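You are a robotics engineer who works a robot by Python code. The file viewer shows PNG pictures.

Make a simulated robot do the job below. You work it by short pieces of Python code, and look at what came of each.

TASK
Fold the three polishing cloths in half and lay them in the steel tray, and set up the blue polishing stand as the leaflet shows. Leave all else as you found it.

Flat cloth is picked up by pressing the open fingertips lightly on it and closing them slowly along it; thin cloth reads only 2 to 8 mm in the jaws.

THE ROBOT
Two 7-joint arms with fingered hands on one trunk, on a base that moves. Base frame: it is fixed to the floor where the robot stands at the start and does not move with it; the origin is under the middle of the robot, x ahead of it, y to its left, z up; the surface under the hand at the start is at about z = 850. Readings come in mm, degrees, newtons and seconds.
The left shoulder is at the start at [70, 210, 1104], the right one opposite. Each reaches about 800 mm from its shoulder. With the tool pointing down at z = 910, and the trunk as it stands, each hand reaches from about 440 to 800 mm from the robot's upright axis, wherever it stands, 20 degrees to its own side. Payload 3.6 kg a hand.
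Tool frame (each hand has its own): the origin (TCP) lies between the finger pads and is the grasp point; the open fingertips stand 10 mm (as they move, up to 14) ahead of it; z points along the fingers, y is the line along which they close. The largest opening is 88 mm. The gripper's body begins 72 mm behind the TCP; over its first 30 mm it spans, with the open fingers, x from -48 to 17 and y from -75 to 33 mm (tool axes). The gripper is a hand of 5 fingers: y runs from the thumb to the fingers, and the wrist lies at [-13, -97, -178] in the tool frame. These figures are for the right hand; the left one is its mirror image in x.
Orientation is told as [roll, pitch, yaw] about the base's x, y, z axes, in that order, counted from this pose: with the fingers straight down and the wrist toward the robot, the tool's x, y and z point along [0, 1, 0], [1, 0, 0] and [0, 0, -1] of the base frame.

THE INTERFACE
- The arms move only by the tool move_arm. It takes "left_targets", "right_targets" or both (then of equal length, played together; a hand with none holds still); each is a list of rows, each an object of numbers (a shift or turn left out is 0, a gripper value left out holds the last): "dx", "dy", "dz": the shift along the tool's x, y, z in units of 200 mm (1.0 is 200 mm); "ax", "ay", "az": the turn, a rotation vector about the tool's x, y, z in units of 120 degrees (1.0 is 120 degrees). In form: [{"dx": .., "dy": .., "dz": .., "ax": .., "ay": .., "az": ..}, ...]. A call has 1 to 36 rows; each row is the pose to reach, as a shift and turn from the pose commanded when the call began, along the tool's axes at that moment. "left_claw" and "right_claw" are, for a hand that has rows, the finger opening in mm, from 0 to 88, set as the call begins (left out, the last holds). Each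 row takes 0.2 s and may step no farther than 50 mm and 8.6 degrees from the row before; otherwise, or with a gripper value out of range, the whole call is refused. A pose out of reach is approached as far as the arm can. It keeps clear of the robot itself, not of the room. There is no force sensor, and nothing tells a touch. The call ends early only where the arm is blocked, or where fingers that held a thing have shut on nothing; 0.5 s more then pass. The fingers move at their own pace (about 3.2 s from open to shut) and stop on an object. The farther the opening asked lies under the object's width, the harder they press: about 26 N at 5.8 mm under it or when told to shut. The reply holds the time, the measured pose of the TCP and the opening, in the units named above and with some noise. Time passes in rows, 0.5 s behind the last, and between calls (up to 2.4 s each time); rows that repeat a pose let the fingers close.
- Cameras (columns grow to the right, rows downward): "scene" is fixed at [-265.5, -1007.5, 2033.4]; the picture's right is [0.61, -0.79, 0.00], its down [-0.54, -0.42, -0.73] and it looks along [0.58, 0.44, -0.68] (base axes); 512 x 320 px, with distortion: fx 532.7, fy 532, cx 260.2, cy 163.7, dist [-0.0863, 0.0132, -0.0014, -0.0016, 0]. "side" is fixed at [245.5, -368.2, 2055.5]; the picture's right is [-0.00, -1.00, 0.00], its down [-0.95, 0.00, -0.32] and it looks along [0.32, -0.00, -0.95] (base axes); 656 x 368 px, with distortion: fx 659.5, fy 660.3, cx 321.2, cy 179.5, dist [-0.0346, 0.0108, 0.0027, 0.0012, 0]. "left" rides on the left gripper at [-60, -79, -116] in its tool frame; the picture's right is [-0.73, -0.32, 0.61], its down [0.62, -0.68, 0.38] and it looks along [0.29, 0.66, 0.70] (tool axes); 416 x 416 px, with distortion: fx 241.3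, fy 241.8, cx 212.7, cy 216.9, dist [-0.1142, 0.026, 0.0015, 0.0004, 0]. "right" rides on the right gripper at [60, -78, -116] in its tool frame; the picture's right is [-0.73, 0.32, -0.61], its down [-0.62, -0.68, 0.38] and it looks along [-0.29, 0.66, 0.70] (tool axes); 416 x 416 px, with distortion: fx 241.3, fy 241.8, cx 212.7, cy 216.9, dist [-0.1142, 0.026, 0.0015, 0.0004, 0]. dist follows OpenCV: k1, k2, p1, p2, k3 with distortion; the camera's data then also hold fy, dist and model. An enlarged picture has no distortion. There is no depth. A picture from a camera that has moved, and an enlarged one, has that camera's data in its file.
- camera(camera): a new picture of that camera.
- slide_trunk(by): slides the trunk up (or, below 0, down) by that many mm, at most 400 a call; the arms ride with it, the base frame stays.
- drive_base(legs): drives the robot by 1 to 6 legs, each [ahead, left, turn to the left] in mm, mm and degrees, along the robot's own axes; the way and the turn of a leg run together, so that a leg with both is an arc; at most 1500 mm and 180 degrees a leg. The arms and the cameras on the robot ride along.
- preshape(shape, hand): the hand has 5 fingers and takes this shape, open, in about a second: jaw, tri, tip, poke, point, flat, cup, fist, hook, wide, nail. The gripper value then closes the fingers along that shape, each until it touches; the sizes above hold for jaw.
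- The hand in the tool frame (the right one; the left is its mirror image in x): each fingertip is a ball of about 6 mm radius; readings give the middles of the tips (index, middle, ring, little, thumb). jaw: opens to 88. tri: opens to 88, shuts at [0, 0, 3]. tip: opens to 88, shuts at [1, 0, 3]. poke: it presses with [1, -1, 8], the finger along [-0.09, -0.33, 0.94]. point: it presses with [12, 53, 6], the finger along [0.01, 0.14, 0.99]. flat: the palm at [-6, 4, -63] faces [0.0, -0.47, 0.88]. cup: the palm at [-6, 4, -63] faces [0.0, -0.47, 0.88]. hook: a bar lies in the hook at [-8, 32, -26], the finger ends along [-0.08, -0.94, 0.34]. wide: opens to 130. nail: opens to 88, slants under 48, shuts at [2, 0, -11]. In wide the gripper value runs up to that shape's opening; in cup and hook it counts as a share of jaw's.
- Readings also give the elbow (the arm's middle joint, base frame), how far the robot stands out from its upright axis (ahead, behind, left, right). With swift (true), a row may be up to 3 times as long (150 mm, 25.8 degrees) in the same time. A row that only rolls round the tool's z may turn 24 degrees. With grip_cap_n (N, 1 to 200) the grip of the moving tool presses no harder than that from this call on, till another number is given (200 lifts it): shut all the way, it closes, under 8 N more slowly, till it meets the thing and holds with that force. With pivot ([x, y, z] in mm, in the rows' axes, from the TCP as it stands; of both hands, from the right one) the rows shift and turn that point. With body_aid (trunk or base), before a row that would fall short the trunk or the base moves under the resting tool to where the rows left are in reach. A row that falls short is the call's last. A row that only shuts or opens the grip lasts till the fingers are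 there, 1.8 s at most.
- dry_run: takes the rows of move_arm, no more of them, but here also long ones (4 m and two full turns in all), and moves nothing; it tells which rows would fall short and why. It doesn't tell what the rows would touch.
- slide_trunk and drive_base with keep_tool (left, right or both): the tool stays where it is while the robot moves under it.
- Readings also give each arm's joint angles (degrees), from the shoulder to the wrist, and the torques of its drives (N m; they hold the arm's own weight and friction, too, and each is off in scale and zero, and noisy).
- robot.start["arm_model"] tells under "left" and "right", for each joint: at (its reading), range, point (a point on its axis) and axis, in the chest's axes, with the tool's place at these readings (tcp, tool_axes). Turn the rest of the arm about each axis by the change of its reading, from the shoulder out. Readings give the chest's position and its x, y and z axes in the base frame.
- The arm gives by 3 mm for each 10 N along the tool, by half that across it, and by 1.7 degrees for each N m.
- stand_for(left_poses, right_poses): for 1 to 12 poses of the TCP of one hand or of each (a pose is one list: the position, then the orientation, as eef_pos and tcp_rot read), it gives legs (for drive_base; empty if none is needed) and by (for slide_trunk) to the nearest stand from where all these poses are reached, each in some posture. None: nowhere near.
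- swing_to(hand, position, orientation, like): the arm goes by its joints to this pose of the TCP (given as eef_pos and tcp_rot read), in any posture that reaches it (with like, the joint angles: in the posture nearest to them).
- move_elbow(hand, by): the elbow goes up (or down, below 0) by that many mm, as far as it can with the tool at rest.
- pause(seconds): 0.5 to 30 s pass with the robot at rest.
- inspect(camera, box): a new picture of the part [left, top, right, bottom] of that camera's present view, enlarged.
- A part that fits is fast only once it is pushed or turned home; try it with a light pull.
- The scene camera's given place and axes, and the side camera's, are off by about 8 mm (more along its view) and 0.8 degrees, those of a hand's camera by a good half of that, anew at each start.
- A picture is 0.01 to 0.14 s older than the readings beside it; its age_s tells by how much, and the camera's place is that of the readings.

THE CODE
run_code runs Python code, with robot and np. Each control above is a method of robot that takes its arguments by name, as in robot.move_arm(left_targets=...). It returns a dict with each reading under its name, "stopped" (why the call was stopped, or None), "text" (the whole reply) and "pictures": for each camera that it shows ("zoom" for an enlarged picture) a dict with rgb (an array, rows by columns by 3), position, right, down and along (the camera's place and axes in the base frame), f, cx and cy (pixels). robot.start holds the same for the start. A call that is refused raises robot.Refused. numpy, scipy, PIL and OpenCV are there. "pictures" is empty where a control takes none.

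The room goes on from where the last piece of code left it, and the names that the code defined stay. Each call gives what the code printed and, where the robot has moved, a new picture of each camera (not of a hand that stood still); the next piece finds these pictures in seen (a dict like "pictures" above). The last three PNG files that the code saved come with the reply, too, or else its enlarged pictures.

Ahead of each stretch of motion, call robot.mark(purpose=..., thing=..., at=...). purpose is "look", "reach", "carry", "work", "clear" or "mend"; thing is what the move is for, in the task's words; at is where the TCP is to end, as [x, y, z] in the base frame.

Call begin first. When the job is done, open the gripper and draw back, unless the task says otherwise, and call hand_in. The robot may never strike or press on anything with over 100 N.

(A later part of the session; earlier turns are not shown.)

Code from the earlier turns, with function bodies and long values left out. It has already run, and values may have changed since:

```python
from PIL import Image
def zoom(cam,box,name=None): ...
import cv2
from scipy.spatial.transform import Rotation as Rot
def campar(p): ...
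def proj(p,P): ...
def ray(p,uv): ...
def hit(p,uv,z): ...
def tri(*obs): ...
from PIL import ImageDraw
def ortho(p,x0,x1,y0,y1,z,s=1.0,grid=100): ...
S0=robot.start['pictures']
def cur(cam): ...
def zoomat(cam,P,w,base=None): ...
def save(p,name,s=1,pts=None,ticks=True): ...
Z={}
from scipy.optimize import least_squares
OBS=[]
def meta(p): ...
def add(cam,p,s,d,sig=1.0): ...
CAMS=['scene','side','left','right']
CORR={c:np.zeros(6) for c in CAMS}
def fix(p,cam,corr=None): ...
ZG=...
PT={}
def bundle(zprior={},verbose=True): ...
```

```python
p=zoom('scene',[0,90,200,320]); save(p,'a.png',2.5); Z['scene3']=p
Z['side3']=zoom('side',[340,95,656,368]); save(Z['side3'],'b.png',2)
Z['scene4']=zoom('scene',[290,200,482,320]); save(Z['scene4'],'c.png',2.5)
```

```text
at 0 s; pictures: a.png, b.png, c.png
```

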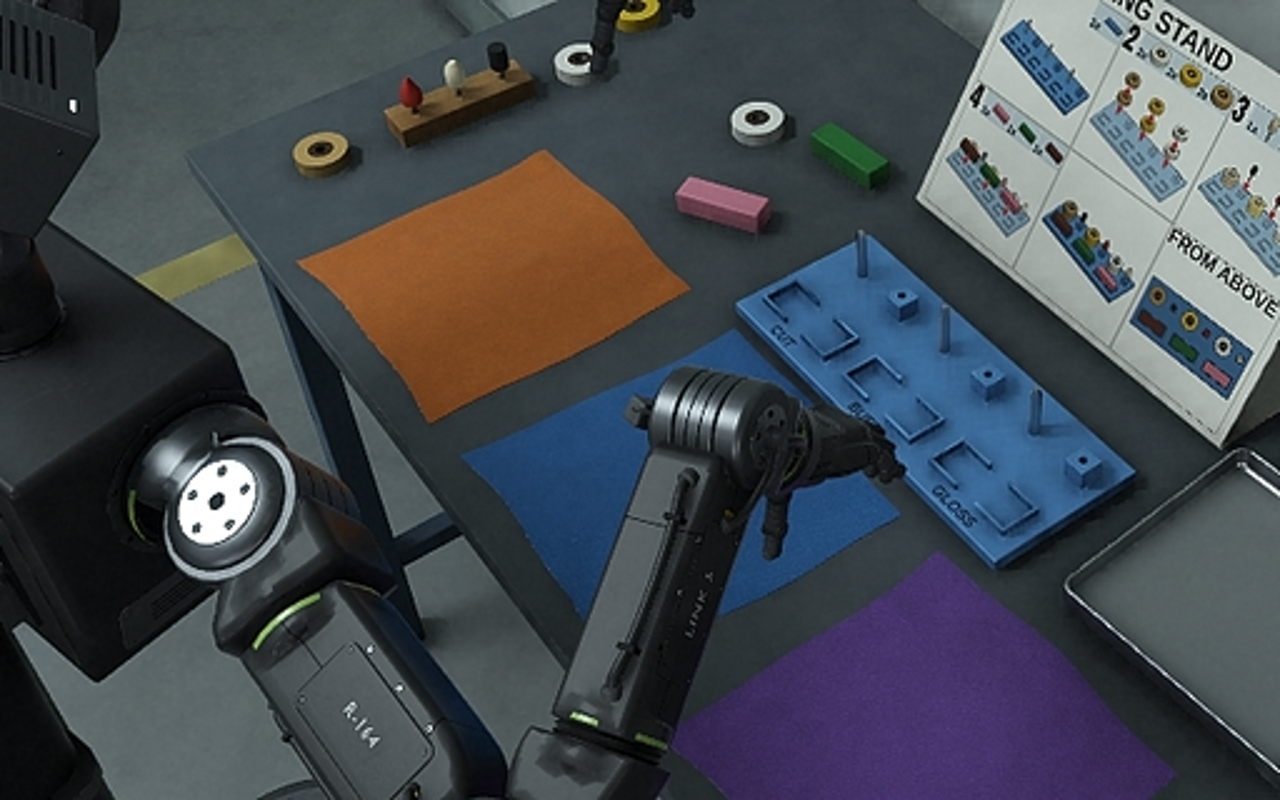

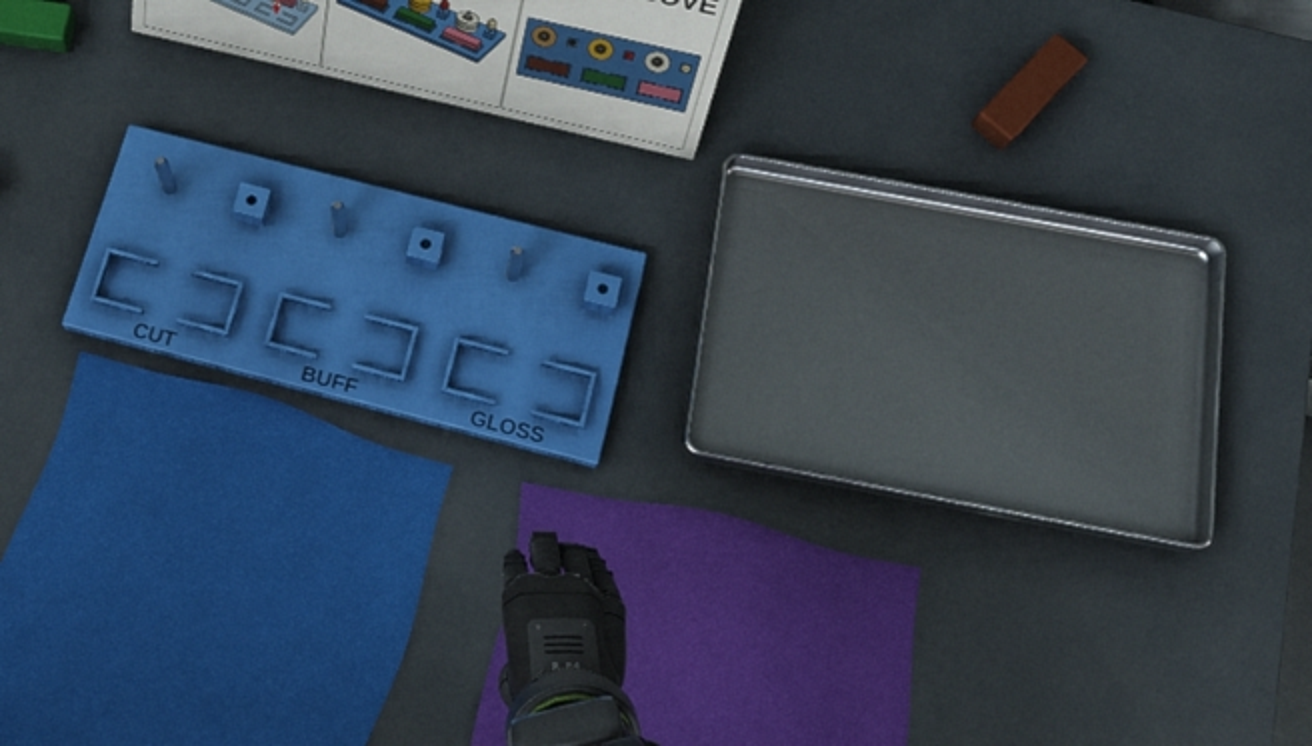

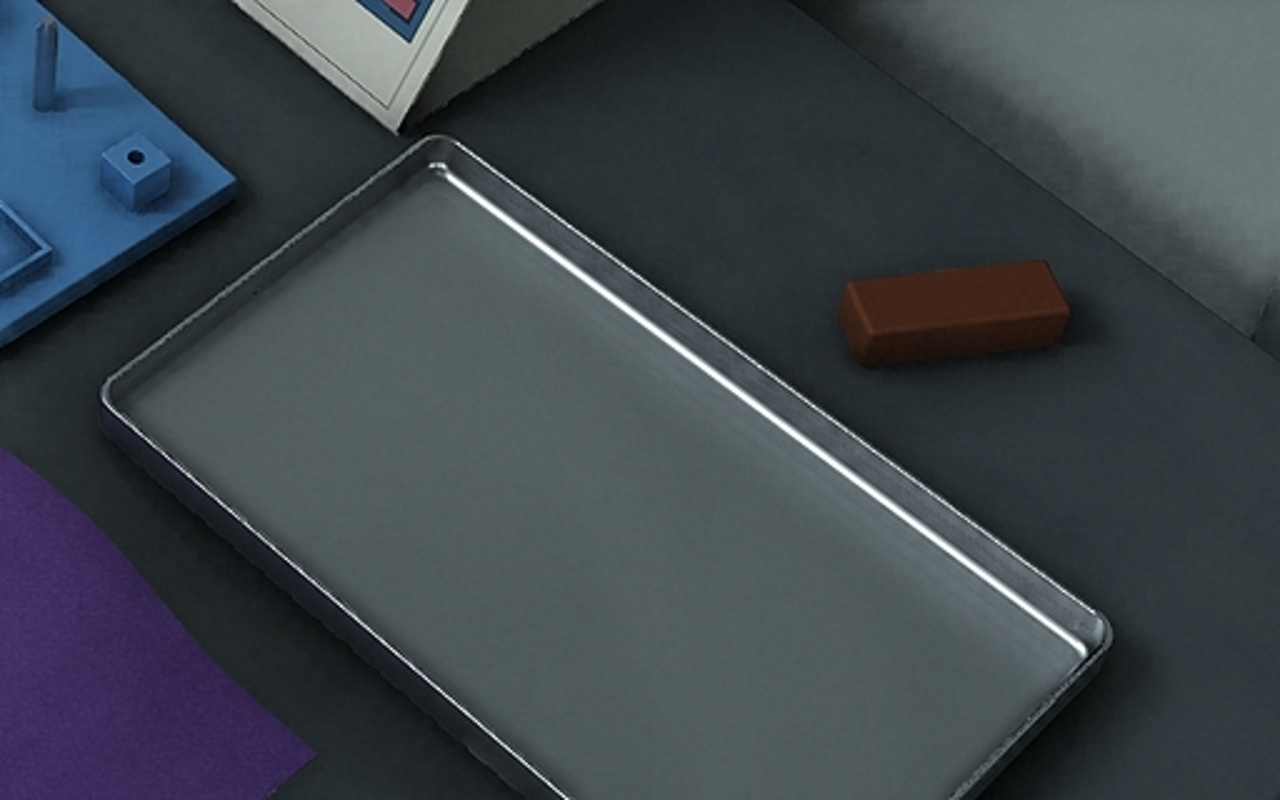

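```python
TH=np.radians(-13.5)
eF=np.array([np.cos(TH),np.sin(TH),0]); eL=np.array([-np.sin(TH),np.cos(TH),0]); eZ=np.array([0,0,1.])
def T(P): P=np.asarray(P,float); return np.array([P@eF,P@eL,P[2]])
def B(F,L,z): return F*eF+L*eL+z*eZ
def px(uv,s): return (np.array(uv,float)+0.5)/s-0.5
s3=fix(Z['side3'],'side'); c4=fix(Z['scene4'],'scene'); c3=fix(Z['scene3'],'scene')
for n,a,b in [('trFL',(728,157),(432,137)),('trNL',(688,450),(103,397)),('trFR',(1222,243),(1110,630)),('uFR',(920,568),(316,754)),('lfR',(693,158),(397,133))]:
    X,e=tri((s3,px(a,2)),(c4,px(b,2.5))); print(n,X,T(X),e); PT[n]=X
X=hit(s3,px((1210,546),2),875); print('trNR',X,T(X))
for n,uv,z in [('tableNL',(186,150),850),('edge',(565,665),850),('bNL',(463,455),851),('leg',(415,640),0),('uL',(672,750),851)]:
    X=hit(c3,px(uv,2.5),z); print(n,X,T(X))
for uv in [(1310,360),(1270,740),(1160,3),(1311,42)]:
    X=hit(s3,px(uv,2),850); print(uv,X,T(X))
for n in PT: print(n,T(PT[n]))
def orthoT(p,F0,F1,L0,L1,z,s=1.0,grid=50):
    xs=np.arange(F1,F0,-1/s); ys=np.arange(L1,L0,-1/s)
    X,Y=np.meshgrid(xs,ys,indexing='ij')
    P=X[...,None]*eF+Y[...,None]*eL+z*eZ
    uv=proj(p,P).astype(np.float32)
    im=Image.fromarray(cv2.remap(p['rgb'],uv[...,0],uv[...,1],cv2.INTER_CUBIC)); dr=ImageDraw.Draw(im)
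    if grid:
        for x in np.arange(np.ceil(F0/grid)*grid,F1,grid):
            dr.text((0,(F1-x)*s),str(int(x)),fill=(255,255,0))
            for y in np.arange(np.ceil(L0/grid)*grid,L1,grid):
                u,v=(L1-y)*s,(F1-x)*s
                dr.line([u-2,v,u+2,v],fill=(255,255,255));dr.line([u,v-2,u,v+2],fill=(255,255,255))
        for y in np.arange(np.ceil(L0/grid)*grid,L1,grid):
            dr.text(((L1-y)*s,0),str(int(y)),fill=(255,255,0))
    return im
orthoT(fix(S0['scene'],'scene'),200,1100,-900,600,851,0.85).save('a.png')
orthoT(fix(S0['side'],'side'),200,1100,-900,600,851,0.85).save('b.png')
```

```text
trFL [ 703.4 -612.1  873.1] [ 826.9 -431.   873.1] [1.1, 1.1]
trNL [ 495.2 -572.9  872.1] [ 615.2 -441.5  872.1] [1.0, 1.0]
trFR [ 637.1 -950.3  876.5] [ 841.3 -775.4  876.5] [0.6, 0.6]
uFR [ 417.9 -725.8  851.6] [ 575.8 -608.2  851.6] [0.2, 0.2]
lfR [ 710.8 -591.4  854.2] [ 829.3 -409.1  854.2] [0.2, 0.2]
trNR [ 428.3 -911.   875. ] [ 629.1 -785.9  875. ]
tableNL [425.  469.8 850. ] [303.5 556.  850. ]
edge [ 214.1 -296.1  850. ] [ 277.3 -238.   850. ]
bNL [312.8 -72.3 851. ] [321.1   2.7 851. ]
leg [464.3 405.7   0. ] [356.8 502.9   0. ]
uL [ 208.6 -414.2  851. ] [ 299.5 -354.1  851. ]
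(1310, 360) [  560.5 -1011.7   850. ] [ 781.2 -852.9  850. ]
(1270, 740) [ 306.6 -942.3  850. ] [ 518.1 -844.7  850. ]
(1160, 3) [ 834.6 -947.   850. ] [1032.7 -726.   850. ]
(1311, 42) [  802.4 -1053.9   850. ] [1026.2 -837.5  850. ]
bFL [591.3 -20.8 851.2]
bFR [ 571.7 -290.2  851.1]
h1 [ 715.3 -113.5  885.4]
h2 [ 711.5 -238.2  885.4]
h3 [ 708.  -363.1  885.5]
lf [833.2   9.7 854.7]
oFL [589.4 317.8 851.1]
oFR [589.4  48.6 851.2]
oNL [316.9 322.1 851.1]
oNR [317.2  52.  851.1]
p1 [717.4 -51.6 920.4]
p2 [ 713.4 -176.5  920.4]
p3 [ 709.9 -301.   920.4]
sFL [757.4 -10.9 864.8]
sFR [ 746.7 -388.9  864.8]
sNL [604.4  -6.7 864.8]
sNR [ 593.2 -384.7  864.8]
t1 [406.2 447.5 866.6]
uFL [ 572.3 -337.9  851.1]
w1 [779.8 205.1 866.6]
w2 [691.3 411.  866.6]
y1 [790.5 455.7 866.6]
y2 [886.1 479.3 866.6]
trFL [ 826.9 -431.   873.1]
trNL [ 615.2 -441.5  872.1]
trFR [ 841.3 -775.4  876.5]
uFR [ 575.8 -608.2  851.6]
lfR [ 829.3 -409.1  854.2]
at 0 s; pictures: a.png, b.png
```

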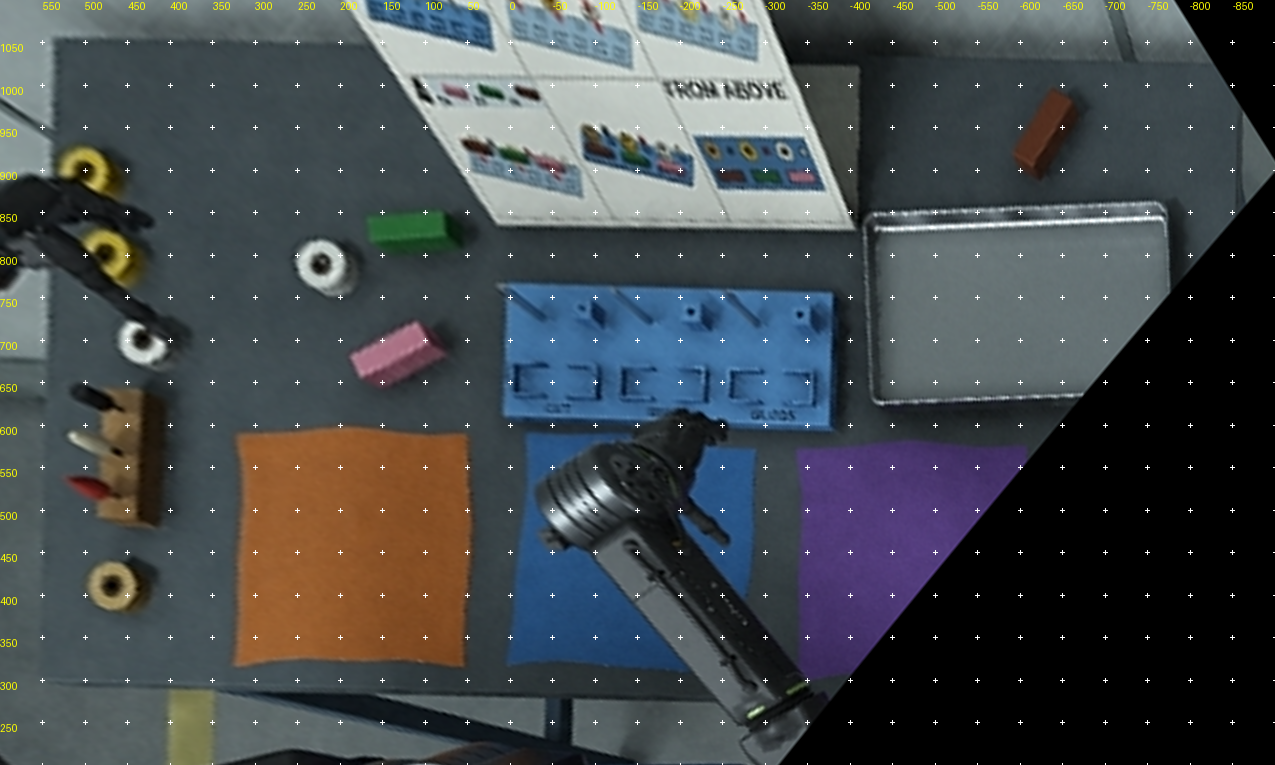

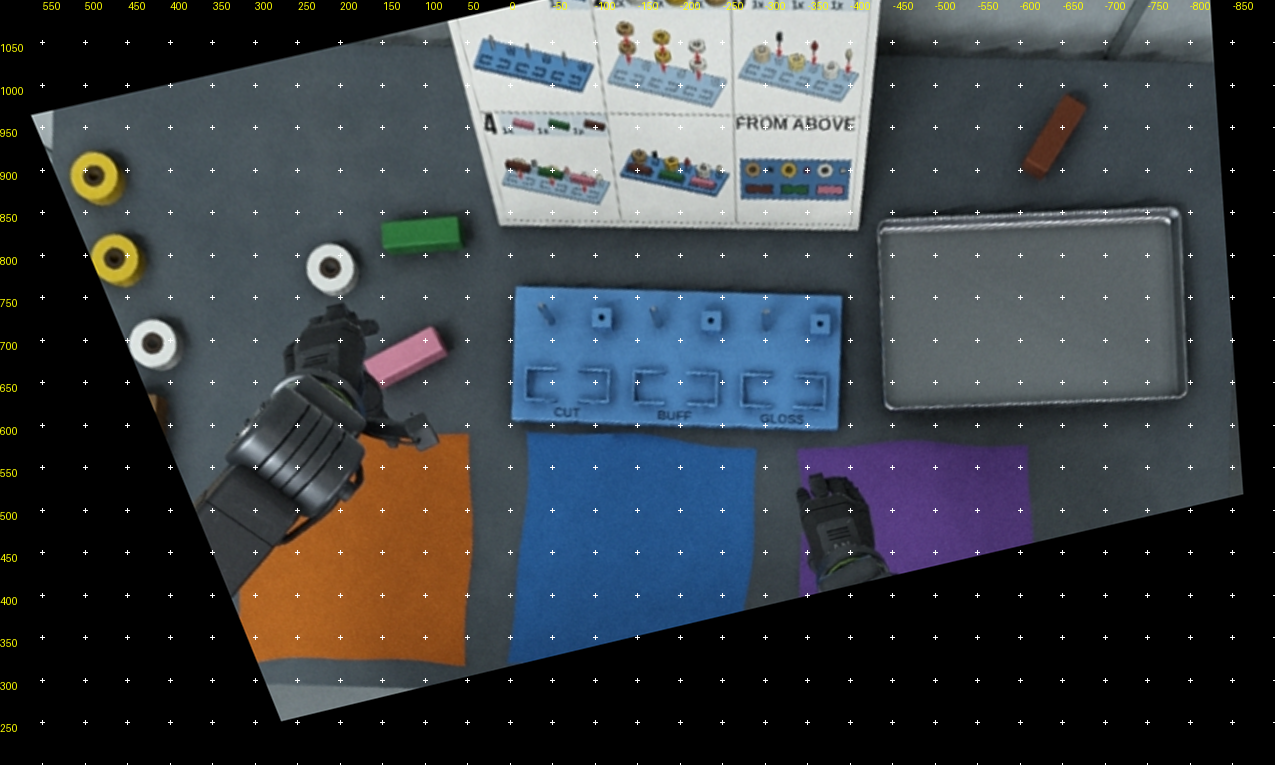

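```python
rs=[robot.camera(camera='left') for i in range(8)]
print(rs[0].keys()); print(rs[0]['text'])
for k in ['left_eef_pos','left_tcp_rot','right_eef_pos','left_joint torques','robot x, y, heading','chest position','time_s','left_opening']:
    if k in rs[0]:
        a=np.array([r[k] for r in rs]); print(k,a.mean(0).round(2).tolist(),a.std(0).round(2).tolist())
print([r['pictures']['left']['position'].tolist() for r in rs])
print(robot.dry_run(right_targets=[{'dy':0.5,'dz':0.3}]))
```

```text
dict_keys(['stopped', 'text', 'taken', 'pictures'])
taken
[[483.2, -154.0, 1280.6], [483.2, -154.0, 1280.6], [483.2, -154.0, 1280.6], [483.2, -154.0, 1280.6], [483.2, -154.0, 1280.6], [483.2, -154.0, 1280.6], [483.2, -154.0, 1280.6], [483.2, -154.0, 1280.6]]
{'stopped': None, 'text': 'every row is in reach\nright fingertips at the last pose, as now bent (base frame): [[500.0, -441.0, 963.0], [501.0, -455.0, 962.0], [501.0, -469.0, 965.0], [499.0, -482.0, 981.0], [401.0, -446.0, 964.0]]', 'every row is in reach': '', 'right fingertips at the last pose, as now bent (base frame)': [[500.0, -441.0, 963.0], [501.0, -455.0, 962.0], [501.0, -469.0, 965.0], [499.0, -482.0, 981.0], [401.0, -446.0, 964.0]], 'pictures': {}}
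at 0 s; pictures: scene, side
```

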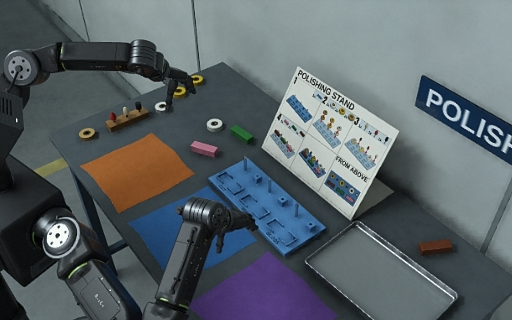

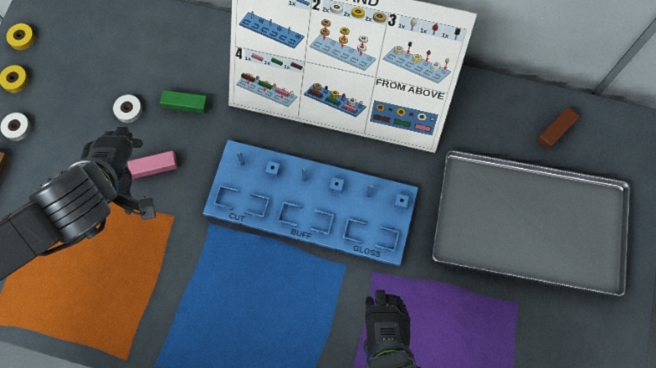

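```python
AM=robot.start['arm_model']
R0=np.array([[0,1,0],[1,0,0],[0,0,-1.]]).T
def RPY(r,p,y): return Rot.from_euler('xyz',[r,p,y],degrees=True).as_matrix()@R0
def toRPY(R): return Rot.from_matrix(R@R0.T).as_euler('xyz',degrees=True)
def fk(h,q,full=False):
    m=AM[h]; R=np.eye(3); t=np.zeros(3); pts=[];axs=[]
    for i in range(7):
        a=np.array(m['axis'][i]);a=a/np.linalg.norm(a); p=np.array(m['point'][i])
        pts.append(R@p+t); axs.append(R@a)
        Ri=Rot.from_rotvec(a*np.radians(q[i]-m['at'][i])).as_matrix()
        t=R@(p-Ri@p)+t; R=R@Ri
    P=R@np.array(m['tcp'])+t; Rt=R@np.array(m['tool_axes']).T
    return (P,Rt,np.array(pts),np.array(axs)) if full else (P,Rt)
def ik(h,P,R,q0,it=60,mid=0.0):
    lo,hi=np.array(AM[h]['range']).T; q=np.array(q0,float)
    for k in range(it):
        p,r,pts,axs=fk(h,q,True)
        e=np.concatenate([(P-p),200*Rot.from_matrix(R@r.T).as_rotvec()])
        if np.linalg.norm(e)<0.05 and mid==0: break
        J=np.concatenate([np.cross(axs,p-pts).T,200*axs.T])
        n=np.linalg.norm(e); e2=e*min(1,60/max(n,1e-9))
        act=np.ones(7,bool)
        for _ in range(3):
            Ja=J*act
            Ji=Ja.T@np.linalg.inv(Ja@Ja.T+25*np.eye(6))
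            dq=np.degrees(Ji@e2)
            if mid and k<it-8:
                g=-((q-(lo+hi)/2)/((hi-lo)/2))**3*mid*act
                dq+=(np.eye(7)-Ji@Ja)@g
            bad=((q+dq>hi)&(q>=hi-1e-6))|((q+dq<lo)&(q<=lo+1e-6))
            if not bad.any(): break
            act&=~bad
        q=np.clip(q+dq,lo,hi)
    p,r=fk(h,q); err=np.linalg.norm(np.concatenate([(P-p),200*Rot.from_matrix(R@r.T).as_rotvec()]))
    return q,err
def tochest(P,R,base):
    # base=(F,L,heading rel. table,chest z)
    c=B(base[0],base[1],base[3]); Rc=Rot.from_euler('z',base[2]-13.5,degrees=True).as_matrix()
    return Rc.T@(P-c),Rc.T@R
def RT(yaw=0,pitch=0,roll=0):
    # yaw relative to table; pitch>0: fingertips point forward
    return RPY(roll,-pitch,yaw-13.5)
print(RT(0,30)[:,2])
def best(h,P,R,base,q0=None):
    q0=q0 if q0 is not None else [20,40,0,80,0,0,0]
    p,r=tochest(P,R,base); q,e=ik(h,p,r,q0,it=80,mid=15)
    return q.round(0),round(e,1),fk(h,q,True)[2][3].round(0)
for h in ['left','right']: print(h,fk(h,[0]*7,True))
for cz in [1104,1200,1260]:
  for d in [420,480,540,620]:
    print(cz,d,best('right',B(d,-105,860),RT(),(0,0,0,cz)))
  for d,z,pi in [(780,980,30),(820,980,30),(700,880,30),(760,880,30)]:
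    print(cz,d,z,pi,best('right',B(d,-105,z),RT(0,pi),(0,0,0,cz)))
```

```text
[ 0.5 -0.1 -0.9]
left (array([  39.9,  198.2, -798.5]), array([[ 0. ,  0.8, -0.6],
       [ 1. , -0. , -0. ],
       [-0. , -0.6, -0.8]]), array([[  68. ,  144.6,    0. ],
       [  68. ,  212.6,   -0.1],
       [  68.1,  212.3,  -92.2],
       [  97.6,  211.9, -306.8],
       [  68.7,  211.7, -400. ],
       [  69. ,  211.3, -598.1],
       [  69.2,  211.2, -653.1]]), array([[ 0., -1.,  0.],
       [ 1., -0.,  0.],
       [-0.,  0.,  1.],
       [-0., -1.,  0.],
       [-0.,  0.,  1.],
       [ 0., -1.,  0.],
       [-0.,  0.,  1.]]))
right (array([  39.9, -197.1, -797.7]), array([[-0. ,  0.8, -0.6],
       [ 1. , -0. , -0. ],
       [-0. , -0.6, -0.8]]), array([[  68. , -140.1,    0.6],
       [  68. , -208. ,    0.7],
       [  68.2, -208.2,  -91.3],
       [  97.7, -208.6, -306. ],
       [  68.8, -208.8, -399.3],
       [  69.1, -209.3, -597.3],
       [  69.2, -209.3, -652.2]]), array([[ 0., -1.,  0.],
       [-1., -0., -0.],
       [ 0., -0., -1.],
       [ 0., -1.,  0.],
       [ 0., -0., -1.],
       [ 0., -1.,  0.],
       [ 0., -0., -1.]]))
1104 420 (array([  93.,   44., -109.,  136.,   42.,  -81.,  100.]), np.float64(0.0), array([ 309., -401.,    7.]))
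1104 480 (array([  87.,   43., -101.,  124.,   44.,  -77.,   89.]), np.float64(0.0), array([ 311., -397.,  -15.]))
1104 540 (array([ 85.,  39., -96., 110.,  46., -73.,  79.]), np.float64(0.0), array([ 322., -381.,  -25.]))
1104 620 (array([ 81.,  32., -89.,  89.,  49., -67.,  65.]), np.float64(0.0), array([ 341., -345.,  -41.]))
1104 780 980 30 (array([ 71.,  15., -55.,  60.,  16., -51.,  46.]), np.float64(0.0), array([ 361., -263.,  -79.]))
1104 820 980 30 (array([ 77.,   5., -52.,  36.,  18., -40.,  38.]), np.float64(0.0), array([ 372., -212.,  -49.]))
1104 700 880 30 (array([ 47.,  18., -44.,  84.,  -2., -57.,  48.]), np.float64(0.0), array([ 299., -287., -188.]))
1104 760 880 30 (array([ 57.,  14., -49.,  63.,   2., -46.,  49.]), np.float64(0.0), array([ 333., -260., -148.]))
1200 420 (array([ -9., -23.,  -7., 128., -21., -81.,  -8.]), np.float64(3.7), array([  53.,  -85., -282.]))
1200 480 (array([  3., -23.,  -2., 116., -20., -81.,  -8.]), np.float64(2.5), array([ 114.,  -88., -279.]))
1200 540 (array([ 15., -17.,  -2., 103., -17., -81.,  -2.]), np.float64(0.0), array([ 173., -117., -274.]))
1200 620 (array([ 60.,  28., -74.,  81.,  33., -65.,  59.]), np.float64(0.0), array([ 319., -326., -134.]))
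1200 780 980 30 (array([ 61.,  11., -50.,  54.,   4., -42.,  48.]), np.float64(0.0), array([ 344., -245., -131.]))
1200 820 980 30 (array([ 71.,  -1., -46.,  23.,   5., -27.,  41.]), np.float64(0.0), array([ 364., -184.,  -81.]))
1200 700 880 30 (array([ 39.,  14., -42.,  73., -13., -44.,  52.]), np.float64(0.0), array([ 274., -265., -221.]))
1200 760 880 30 (array([ 51.,   8., -45.,  48., -11., -32.,  55.]), np.float64(0.0), array([ 319., -229., -177.]))
1260 420 (array([  3.,  22., -35., 120.,  -4., -81.,  41.]), np.float64(0.0), array([ 109., -305., -289.]))
1260 480 (array([ 24.,  30., -51., 109.,   8., -77.,  55.]), np.float64(0.0), array([ 196., -341., -246.]))
1260 540 (array([ 38.,  30., -60.,  95.,  16., -70.,  58.]), np.float64(0.0), array([ 251., -338., -211.]))
1260 620 (array([ 48.,  22., -63.,  73.,  23., -61.,  51.]), np.float64(0.0), array([ 296., -299., -186.]))
1260 780 980 30 (array([ 57.,   7., -47.,  45.,  -4., -33.,  52.]), np.float64(0.0), array([ 336., -226., -150.]))
1260 820 980 30 (array([ 70., -19.,  94.,  22., -91.,  -4.,  -3.]), np.float64(54.5), array([ 349., -136., -103.]))
1260 700 880 30 (array([ 36.,  10., -41.,  62., -23., -34.,  60.]), np.float64(0.0), array([ 267., -245., -231.]))
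1260 760 880 30 (array([ 51.,  -1., -34.,  28., -34., -18.,  66.]), np.float64(0.0), array([ 321., -185., -174.]))
at 0 s; pictures: none, as the robot has not moved
```

```python
from scipy.interpolate import PchipInterpolator
ST={'r':robot.start}; CMD={}; LOG=[]
def meas(h,r=None):
    r=r or ST['r']; return np.array(r[h+'_eef_pos'],float),RPY(*r[h+'_tcp_rot'])
def relrpy(R):
    a=toRPY(R); return np.array([a[2]+13.5,-a[1],a[0]])
def upd(r,sync=('left','right'),show=('left','right')):
    ST['r']=r; LOG.append({k:v for k,v in r.items() if k!='pictures'})
    for h in sync: CMD[h]=meas(h)
    x,y,hd=r['robot x, y, heading']
    print('t',r['time_s'],'stopped',r['stopped'],'base',T([x,y,0])[:2],round(hd+13.5,1),'chest',r['chest position'][2])
    for h in show:
        P,R=meas(h); print(' ',h,T(P),'ypr',relrpy(R),'open',r[h+'_opening'],'q',np.round(r[h+'_joint angles']).tolist(),'elb',T(r[h+'_elbow']).round(0),'tq',r[h+'_joint torques'])
    extra=[l for l in r['text'].split('\n') if not l.startswith(('time_s','left_','right_','trunk travel','robot x','stands out','chest'))]
    if extra: print('  >>',extra)
    return r
for h in ['left','right']: CMD[h]=meas(h)
def path(start,vias,v=40,w=7.0,n=None,ease=2):
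    # vias: list of (P,R) or (P,R,speed)
    Ps=[start[0]]+[x[0] for x in vias]; Rs=[start[1]]+[x[1] for x in vias]
    rv=[Rot.from_matrix(R@start[1].T).as_rotvec() for R in Rs]
    ts=[0]
    for i,x in enumerate(vias):
        sp=x[2] if len(x)>2 else v
        ts.append(ts[-1]+max(np.linalg.norm(Ps[i+1]-Ps[i])/sp,np.degrees(np.linalg.norm(rv[i+1]-rv[i]))/w,0.3))
    return np.array(ts),np.array(Ps),np.array(rv),start[1]
def sample(pp,ts,N):
    _,Ps,rv,Rb=pp
    PsT=np.array([T(p) for p in Ps])
    if len(ts)==2:
        f=lambda t:PsT[0]+(PsT[1]-PsT[0])*t/ts[1]; g=lambda t:rv[1]*t/ts[1]
    else:
        from scipy.interpolate import CubicHermiteSpline
        def mk(Y):
            d=PchipInterpolator(ts,Y).derivative()(ts); d[0]=(Y[1]-Y[0])/(ts[1]-ts[0]); d[-1]=(Y[-1]-Y[-2])/(ts[-1]-ts[-2])
            return CubicHermiteSpline(ts,Y,d)
        f=mk(PsT); g=mk(rv)
    wts=np.ones(N)
    if N>=4: wts[0]=0.55; wts[-1]=0.45
    tt=np.cumsum(wts)/wts.sum()*ts[-1]
    return [(B(*f(t)),Rot.from_rotvec(g(t)).as_matrix()@Rb) for t in tt]
def rowsof(h,poses):
    P0,Rb=CMD[h]; out=[]
    for P,R in poses:
        d=Rb.T@(P-P0)/200; a=np.degrees(Rot.from_matrix(Rb.T@R).as_rotvec())/120
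        out.append(dict(dx=float(d[0]),dy=float(d[1]),dz=float(d[2]),ax=float(a[0]),ay=float(a[1]),az=float(a[2])))
    return out
def okstep(h,poses):
    pr=CMD[h]
    for x in poses:
        if np.linalg.norm(x[0]-pr[0])>49 or np.degrees(Rot.from_matrix(x[1]@pr[1].T).magnitude())>8.4: return False
        pr=x
    return True
def plan(v=40,w=7.0,minrows=1,**hv):
    pp={h:path(CMD[h],x,v,w) for h,x in hv.items()}
    L=[len(p[0]) for p in pp.values()]
    if len(set(L))==1:
        tsc=np.concatenate([[0],np.cumsum(np.max([np.diff(p[0]) for p in pp.values()],0))]); TS={h:tsc for h in pp}
    else: TS={h:pp[h][0] for h in pp}
    tot=max(t[-1] for t in TS.values())
    N=max(minrows,int(np.ceil(tot+(1 if tot>3 else 0))))
    while True:
        ps={h:sample(pp[h],TS[h],N) for h in pp}
        if all(okstep(h,ps[h]) for h in ps): return ps
        N+=1
def dry(ps):
    r=robot.dry_run(**{h+'_targets':rowsof(h,p) for h,p in ps.items()})
    print('rows',len(list(ps.values())[0]),[l for l in r['text'].split('\n') if 'fingertips' not in l]); return r
def run(ps,claw=None,contact=False,**kw):
    a={h+'_targets':rowsof(h,p) for h,p in ps.items()}
    if claw is not None:
        for h in ps:
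            c=claw[h] if isinstance(claw,dict) else claw
            if c is not None: a[h+'_claw']=c
    r=robot.move_arm(**a,**kw)
    for h in ps:
        CMD[h]=ps[h][-1]
        print('  err',h,T(meas(h,r)[0]-ps[h][-1][0]).round(1))
    upd(r,sync=(list(ps) if (not contact or r['stopped']) else []),show=list(ps))
    return r
def basepose():
    r=ST['r']; x,y,hd=r['robot x, y, heading']; return np.array([x,y]),hd
def legto(F,L,hd=0):
    p,h0=basepose(); d=B(F,L,0)[:2]-p
    dh=hd-13.5-h0
    if abs(dh)<0.7: dh=0
    a=np.radians(h0+dh/2); k=1 if dh==0 else np.radians(dh/2)/np.sin(np.radians(dh/2))
    return [float(k*(np.cos(a)*d[0]+np.sin(a)*d[1])),float(k*(-np.sin(a)*d[0]+np.cos(a)*d[1])),float(dh)]
def mark(purpose,thing,P): robot.mark(purpose=purpose,thing=thing,at=[round(float(x),1) for x in P])
mark('reach','orange polishing cloth',B(453,287,858))
print(legto(-120,185))
upd(robot.drive_base(legs=[legto(-120,185)]))
upd(robot.slide_trunk(by=80))
```

```text
[-99.85629180699021, 194.10986270381022, -13.4]
t 2.1 stopped None base [-125.2  182.2] 0.2 chest 1104.1
  left [ 434.8   90.6 1164.3] ypr [0.2 0.1 0. ] open 87.6 q [140.0, -7.0, -122.0, 62.0, -62.0, 68.0, -120.0] elb [ 149.  329. 1323.] tq [8.45, 2.93, 3.96, -3.42, -0.45, -0.1, 0.01]
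  right [ 226.6 -263.2 1025.3] ypr [ 0.2 -0.1  0. ] open 87.6 q [-64.0, 70.0, 92.0, 126.0, 88.0, -81.0, 16.0] elb [-126. -326. 1070.] tq [1.93, 5.39, 4.91, -0.1, -0.18, 0.56, 0.01]
t 3.7 stopped None base [-125.2  182.2] 0.2 chest 1183.6
  left [ 435.6   88.7 1243.3] ypr [ 0.2 -0.   0.1] open 87.6 q [140.0, -7.0, -122.0, 62.0, -61.0, 68.0, -120.0] elb [ 149.  329. 1403.] tq [9.25, 3.44, 4.19, -3.29, -0.51, -0.08, 0.03]
  right [ 227.2 -264.7 1104.1] ypr [ 0.2 -0.1  0.1] open 87.6 q [-63.0, 70.0, 91.0, 126.0, 88.0, -81.0, 16.0] elb [-126. -326. 1149.] tq [2.71, 5.76, 5.65, -0.06, -0.09, 0.42, 0.07]
at 4 s; pictures: scene, right, left, side
```

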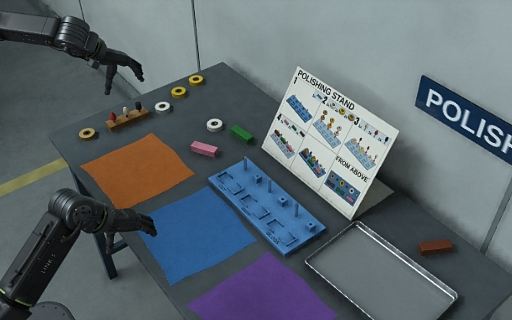

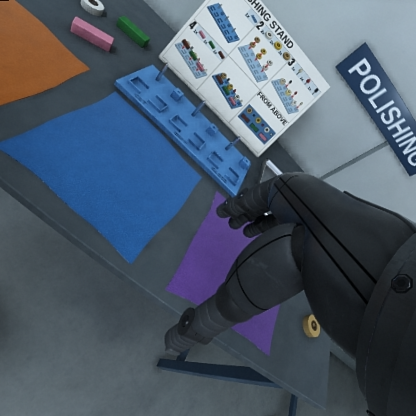

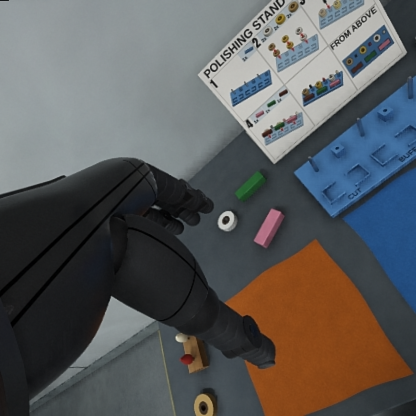

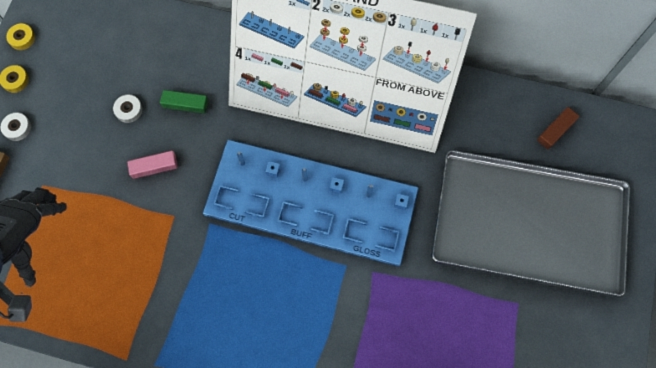

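```python
def inview(b,P,m=6):
    H,W=b['rgb'].shape[:2]; u,v=proj(b,P)
    R,c,K,d=campar(b); q=R@(P-c)
    return q[2]>0 and np.hypot(q[0],q[1])/q[2]<1.6 and m<u<W-m and m<v<H-m
def zoomP(cam,P,mm=None,k=6,base=None):
    b=fix(base or cur(cam),cam); H,W=b['rgb'].shape[:2]
    w=W/k
    if mm: w=max(w,mm*b['f']/((P-b['position'])@b['along'])*W/H)
    w=min(w,W)
    return zoomat(cam,P,w,b)
def det_dark(p,cam,P,r):
    q=fix(p,cam); uv=proj(q,P); sc=q['f']/((P-q['position'])@q['along'])
    g=cv2.GaussianBlur(p['rgb'].astype(np.float32).max(2),(0,0),0.8)
    yy,xx=np.mgrid[:g.shape[0],:g.shape[1]]
    win=np.hypot(xx-uv[0],yy-uv[1])<(1.5*r+3)*sc
    lo,hi=np.percentile(g[win],2),np.percentile(g[win],70)
    m=((g<(lo+hi)/2)&(np.hypot(xx-uv[0],yy-uv[1])<(2*r+5)*sc)).astype(np.uint8)
    cs,_=cv2.findContours(m,cv2.RETR_EXTERNAL,cv2.CHAIN_APPROX_NONE)
    bestc=None
    allc,_=cv2.findContours(m,cv2.RETR_LIST,cv2.CHAIN_APPROX_NONE)
    for c in allc:
        if len(c)<8: continue
        e=cv2.fitEllipse(c); a=max(e[1])/sc/2
        s=np.hypot(*(np.array(e[0])-uv))/sc+2*abs(a-r)
        if bestc is None or s<bestc[0]: bestc=(s,e)
    return None if bestc is None else (np.array(bestc[1][0]),bestc[1],np.array(bestc[1][1])/sc)
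def det_corner(p,cam,P,rad=14):
    q=fix(p,cam); uv=proj(q,P); sc=q['f']/((P-q['position'])@q['along'])
    a=p['rgb'].astype(np.float32); s=cv2.GaussianBlur(a.max(2)-a.min(2),(0,0),1.0)
    yy,xx=np.mgrid[:s.shape[0],:s.shape[1]]
    win=np.hypot(xx-uv[0],yy-uv[1])<rad*sc*0.8
    th=(np.percentile(s[win],10)+np.percentile(s[win],95))/2
    m=(s>th).astype(np.uint8)
    cs,_=cv2.findContours(m,cv2.RETR_LIST,cv2.CHAIN_APPROX_NONE)
    cs=[c[:,0].astype(float) for c in cs if len(c)>40]
    c=min(cs,key=lambda c:np.min(np.linalg.norm(c-uv,axis=1)))
    k=max(6,int(rad*sc*0.6)); n=len(c)
    v1=np.roll(c,k,0)-c; v2=np.roll(c,-k,0)-c
    ang=(v1*v2).sum(1)/np.linalg.norm(v1,axis=1)/np.linalg.norm(v2,axis=1)
    ang[np.linalg.norm(c-uv,axis=1)>rad*sc*0.7]=-2
    i=int(np.argmax(ang)); A=np.zeros((2,2));bb=np.zeros(2)
    for sg in (1,-1):
        pts=c[(i+sg*np.arange(3,int(k*1.6)))%n]; mu=pts.mean(0); nn=np.linalg.svd(pts-mu)[2][1]
        if nn@(c[(i-sg*k)%n]-mu)>0: nn=-nn
        A+=np.outer(nn,nn); bb+=nn*(nn@mu+0.45)
    return np.linalg.solve(A,bb),None,None
def tiles(ims,name,cols=6):
    w=max(i.width for i in ims);h=max(i.height for i in ims); rows=(len(ims)+cols-1)//cols
    o=Image.new('RGB',(w*min(cols,len(ims)),h*rows))
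    for k,i in enumerate(ims): o.paste(i,((k%cols)*w,(k//cols)*h))
    o.save(name)
CAND={}
def detect(jobs,name='a.png',half=55):
    CAND.clear(); ims=[]
    for cam,ns in jobs.items():
        b=cur(cam)
        for n in ns:
            P=PT[n]
            if not inview(fix(b,cam),P): continue
            kind='hole' if n[0] in 'hk' else ('hub' if n[0] in 'wyt' and len(n)==2 else 'corner')
            p=zoomP(cam,P,mm={'hole':30,'hub':70,'corner':50}[kind],base=b)
            try:
                d=det_dark(p,cam,P,3.6) if kind=='hole' else det_dark(p,cam,P,11) if kind=='hub' else det_corner(p,cam,P)
            except Exception as ex: d=None
            if d is None: print('none',cam,n); continue
            uv=d[0]; CAND[(cam,n)]=(meta(p),uv)
            q=fix(p,cam); sc=q['f']/((P-q['position'])@q['along']); hf=max(25,sc*(9 if kind=='hole' else 18))
            s=100/hf
            M=np.array([[s,0,100-s*uv[0]],[0,s,100-s*uv[1]]])
            im=Image.fromarray(cv2.warpAffine(p['rgb'],M,(200,200),flags=cv2.INTER_CUBIC)); dr=ImageDraw.Draw(im)
            dr.line([95,100,105,100],fill=(255,0,0));dr.line([100,95,100,105],fill=(255,0,0))
            e=(proj(q,P)-uv); u2=100+s*e; dr.ellipse([u2[0]-2,u2[1]-2,u2[0]+2,u2[1]+2],outline=(0,255,0))
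            dr.text((2,2),f"{cam} {n} {np.round(e/sc,1)} "+('' if d[2] is None else str(d[2].round(1))),fill=(255,255,0)); ims.append(im)
    tiles(ims,name)
def accept(skip=(),sig=1.0):
    for (cam,n),(m,uv) in CAND.items():
        if (cam,n) in skip: continue
        if cam in('scene','side'): OBS[:]=[o for o in OBS if not(o[0]==cam and o[3]==n)]
        OBS.append((cam,m,uv,n,sig if cam in('scene','side') else max(1.0,0.35*m['f']/np.linalg.norm(PT[n]-m['position']))))
    CAND.clear()
b=fix(cur('right'),'right')
PT['t2']=hit(b,(312,325),866.6); print(T(PT['t2']))
for n,uv in dict(bNR=(130,263),uNL=(167,290),uNR=(270,355)).items(): PT[n]=hit(b,uv,851); print(n,T(PT[n]))
PT['bNL']=B(321,2.7,851)
ZG['cloth']+=['bNR','bNL','uNL','uNR','uFR']; ZG['wheel']+=['t2']
detect({'scene':['h1','h2','h3','w1','w2','y1','y2','t1','oFL','oFR','oNL','oNR','bFL','bFR','bNR','uFL','uFR'],
        'side':['h1','h2','h3','w1','w2','y1','y2','oFL','oFR','oNR','bFL','bFR','uFL','uFR']},'a.png')
accept()
detect({'right':['h1','h2','h3','t2','oFR','bFL','bFR','bNR','uFL','uNL','uNR'],'left':['h1','h2','w1','t1','oFR','oNR','bFL']},'b.png')
```

```text
[ 426.  -722.2  866.6]
bNR [ 300.9 -263.7  851. ]
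uNL [ 299.7 -341.1  851. ]
uNR [ 306.4 -609.9  851. ]
at 4 s; pictures: a.png, b.png
```

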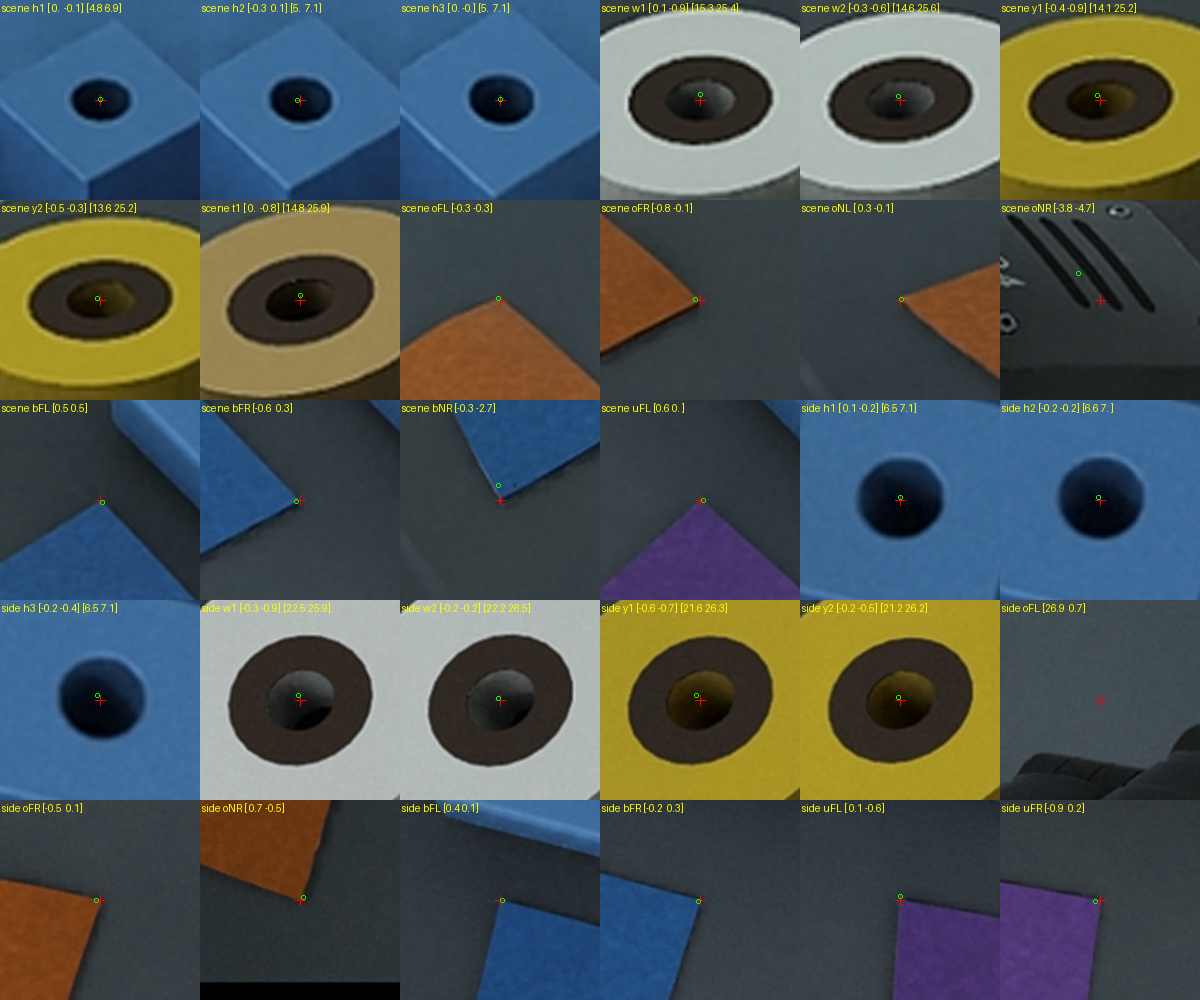

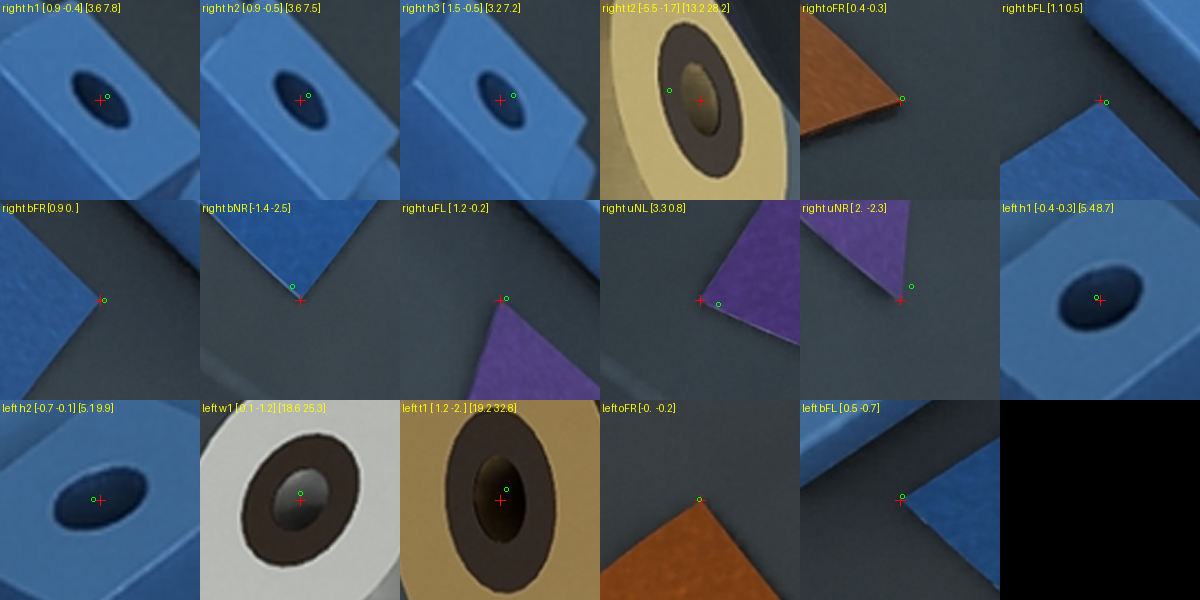

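```python
OBS[:]=[o for o in OBS if (o[0],o[3]) not in [('scene','oNR'),('side','oFL')]]
accept()
add('scene',Z['scene3'],2.5,dict(bNL=(463,455)))
bundle()
for n in ['oFL','oFR','oNL','oNR','bFL','bFR','bNL','bNR','uFL','uFR','uNL','uNR','t2']: print(n,T(PT[n]))
tl=(B(455,287,900),RT()); tr=(B(455,82,900),RT())
base=(-125,182,0,1184)
for h,t in (('left',tl),('right',tr)):
    print(h,best(h,*t,base),best(h,*t,base,ST['r'][h+'_joint angles']))
ps=plan(left=[tl],right=[tr]); dry(ps)
```

```text
scene [2.06, 0.14, 0.24, -0.38, 0.13, -0.36]
side [-0.17, 0.11, -0.49, -0.5, -0.01, -0.21]
left [0.02, 0.71, 8.21, -0.01, -0.05, 0.02]
right [0.78, 0.11, -7.07, -0.13, -0.21, 0.14]
rms 0.2726529568795163 []
{'bFL': [571.6, -157.1, 851.4], 'bFR': [489.5, -415.4, 851.3], 'bNL': [313.7, -71.6, 851.3], 'bNR': [229.8, -328.7, 851.3], 'h1': [670.1, -276.9, 885.7], 'h2': [637.3, -397.5, 885.7], 'h3': [604.4, -518.1, 885.7], 'lf': [814.1, -184.4, 854.7], 'oFL': [648.6, 172.2, 851.3], 'oFR': [585.9, -90.0, 851.3], 'oNL': [384.3, 240.9, 851.3], 'oNR': [321.2, -22.0, 851.3], 'p1': [686.7, -216.9, 920.8], 'p2': [653.7, -337.7, 920.8], 'p3': [621.1, -458.2, 920.9], 'sFL': [735.4, -186.8, 865.0], 'sFR': [636.4, -552.1, 865.0], 'sNL': [587.4, -146.8, 865.0], 'sNR': [488.0, -512.2, 865.0], 't1': [500.8, 342.5, 865.7], 't2': [247.5, -815.0, 865.7], 'uFL': [478.1, -461.6, 851.4], 'uFR': [419.2, -726.4, 851.3], 'uNL': [212.1, -397.9, 851.3], 'uNR': [153.5, -662.3, 851.3], 'w1': [807.6, 18.5, 865.7], 'w2': [770.3, 240.1, 865.7], 'y1': [877.0, 260.0, 865.7], 'y2': [976.1, 261.2, 865.7]}
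oFL [590.5 318.9 851.3]
oFR [590.8  49.2 851.3]
oNL [317.5 323.9 851.3]
oNR [317.5  53.6 851.3]
bFL [592.5 -19.3 851.4]
bFR [ 572.9 -289.6  851.3]
bNL [321.8   3.7 851.3]
bNR [ 300.2 -266.   851.3]
uFL [ 572.7 -337.2  851.4]
uFR [ 577.2 -608.5  851.3]
uNL [ 299.1 -337.4  851.3]
uNR [ 303.8 -608.2  851.3]
t2 [ 430.9 -734.7  865.7]
left (array([ 25., -23.,   4.,  98., -22., -81.,  -7.]), np.float64(12.6), array([ 214.,   94., -244.])) (array([  91.,   32., -110.,   97., -131.,   60.,  -97.]), np.float64(0.0), array([342., 354.,  -7.]))
right (array([ 25., -23.,   4.,  98., -22., -81.,  -6.]), np.float64(12.5), array([ 214.,  -90., -244.])) (array([-66., 147.,  42., 107.,  49., -38.,  99.]), np.float64(52.8), array([ 321., -359.,   91.]))
rows 13 ['right hand would fall short: row 11, 12, 13 (row 11: joint 1, 2 at its end (1 is at the shoulder); short by 6.0 mm and 0.0 degrees; another posture of the arm reaches the last pose; with body_aid the robot looks for a place from which the rows are in reach)']
at 4 s; pictures: scene, side
```

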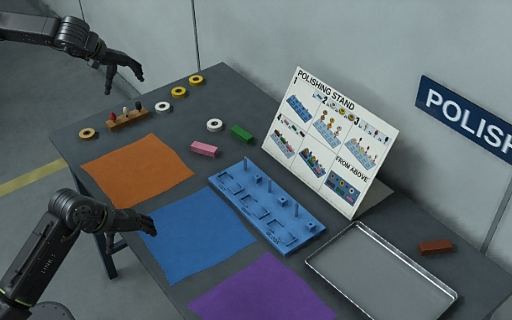

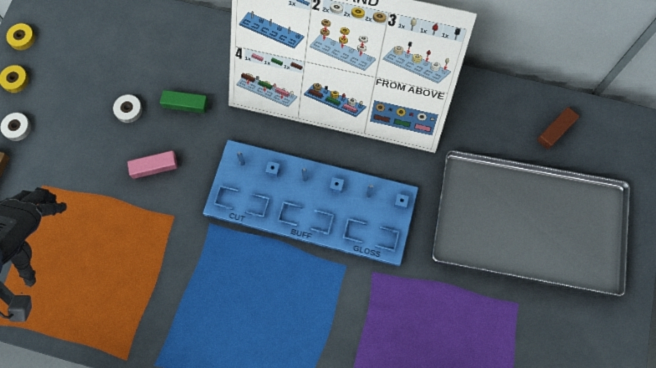

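```python
def tobase(p,base):
    c=B(base[0],base[1],base[3]); Rc=Rot.from_euler('z',base[2]-13.5,degrees=True).as_matrix(); return Rc@p+c
QN=[65,32,-75,95,30,-70,62]
tg={'left':(B(454,291,935),RT(0.5)),'right':(B(454,81,935),RT(0.5))}
QT={}
for h in tg:
    p,r=tochest(*tg[h],base); q,e=ik(h,p,r,QN); QT[h]=q; print(h,q,e)
    q0=np.array(ST['r'][h+'_joint angles'])
    for s in np.linspace(0,1,9):
        P,R,pts,_=fk(h,q0+(q-q0)*s,True); print('  ',T(tobase(P,base)).round(0),'wrist',T(tobase(pts[5],base)).round(0),'elb',T(tobase(pts[3],base)).round(0))
```

```text
left [ 66.8  34.3 -72.5  99.8  39.2 -79.4  63. ] 0.027076035006233932
   [ 432.   93. 1246.] wrist [ 335.  106. 1424.] elb [ 149.  331. 1404.]
   [ 413.    7. 1218.] wrist [ 357.  122. 1376.] elb [ 183.  357. 1373.]
   [ 411.  -39. 1243.] wrist [ 371.  139. 1330.] elb [ 210.  384. 1336.]
   [ 447.  -32. 1273.] wrist [ 380.  159. 1288.] elb [ 230.  411. 1295.]
   [ 505.   21. 1266.] wrist [ 384.  183. 1248.] elb [ 241.  438. 1250.]
   [ 551.   96. 1208.] wrist [ 383.  209. 1211.] elb [ 242.  465. 1205.]
   [ 560.  171. 1115.] wrist [ 379.  238. 1176.] elb [ 234.  492. 1161.]
   [ 525.  237. 1016.] wrist [ 370.  270. 1143.] elb [ 218.  519. 1121.]
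   [454. 291. 935.] wrist [ 357.  303. 1113.] elb [ 194.  545. 1086.]
right [ 66.9  34.  -72.6  99.6  39.4 -78.8  62.4] 0.02542631344732298
   [ 223. -261. 1107.] wrist [ 126. -273. 1285.] elb [-128. -324. 1150.]
   [ 232. -275. 1058.] wrist [ 136. -298. 1236.] elb [-126. -316. 1107.]
   [ 253. -263. 1005.] wrist [ 160. -303. 1181.] elb [-108. -305. 1063.]
   [ 288. -222.  958.] wrist [ 201. -280. 1132.] elb [ -72. -289. 1026.]
   [ 330. -158.  926.] wrist [ 251. -231. 1098.] elb [ -22. -270. 1000.]
   [370. -81. 913.] wrist [ 299. -160. 1086.] elb [  36. -248.  993.]
   [402.  -7. 913.] wrist [ 334.  -77. 1091.] elb [  96. -224. 1005.]
   [427.  51. 921.] wrist [ 352.    3. 1103.] elb [ 151. -199. 1038.]
   [454.  81. 935.] wrist [ 357.   68. 1113.] elb [ 195. -175. 1087.]
at 4 s; pictures: none, as the robot has not moved
```

```python
def swing(h,P,R,like=None):
    a=dict(hand=h,position=[float(x) for x in P],orientation=[float(x) for x in toRPY(R)])
    if like is not None: a['like']=[float(x) for x in like]
    r=robot.swing_to(**a); return upd(r,show=[h])
mark('reach','orange polishing cloth',tg['left'][0])
swing('left',*tg['left'],QT['left'])
mark('reach','orange polishing cloth',tg['right'][0])
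swing('right',*tg['right'],QT['right'])
```

```text
t 7.5 stopped None base [-125.2  182.2] 0.2 chest 1183.8
  left [454.6 290.1 934.7] ypr [ 0.5 -0.  -0.1] open 87.8 q [67.0, 35.0, -72.0, 100.0, 39.0, -79.0, 63.0] elb [ 191.  544. 1086.] tq [9.86, -0.08, 8.46, 1.41, -0.59, 0.44, 0.04]
t 11.8 stopped None base [-125.2  182.2] 0.2 chest 1184.6
  right [454.5  80.8 934.5] ypr [ 0.4 -0.   0. ] open 87.8 q [67.0, 34.0, -73.0, 100.0, 39.0, -80.0, 63.0] elb [ 196. -177. 1087.] tq [13.44, 1.53, 6.36, 2.46, -0.38, 0.19, 0.06]
at 12 s; pictures: scene, right, left, side
```

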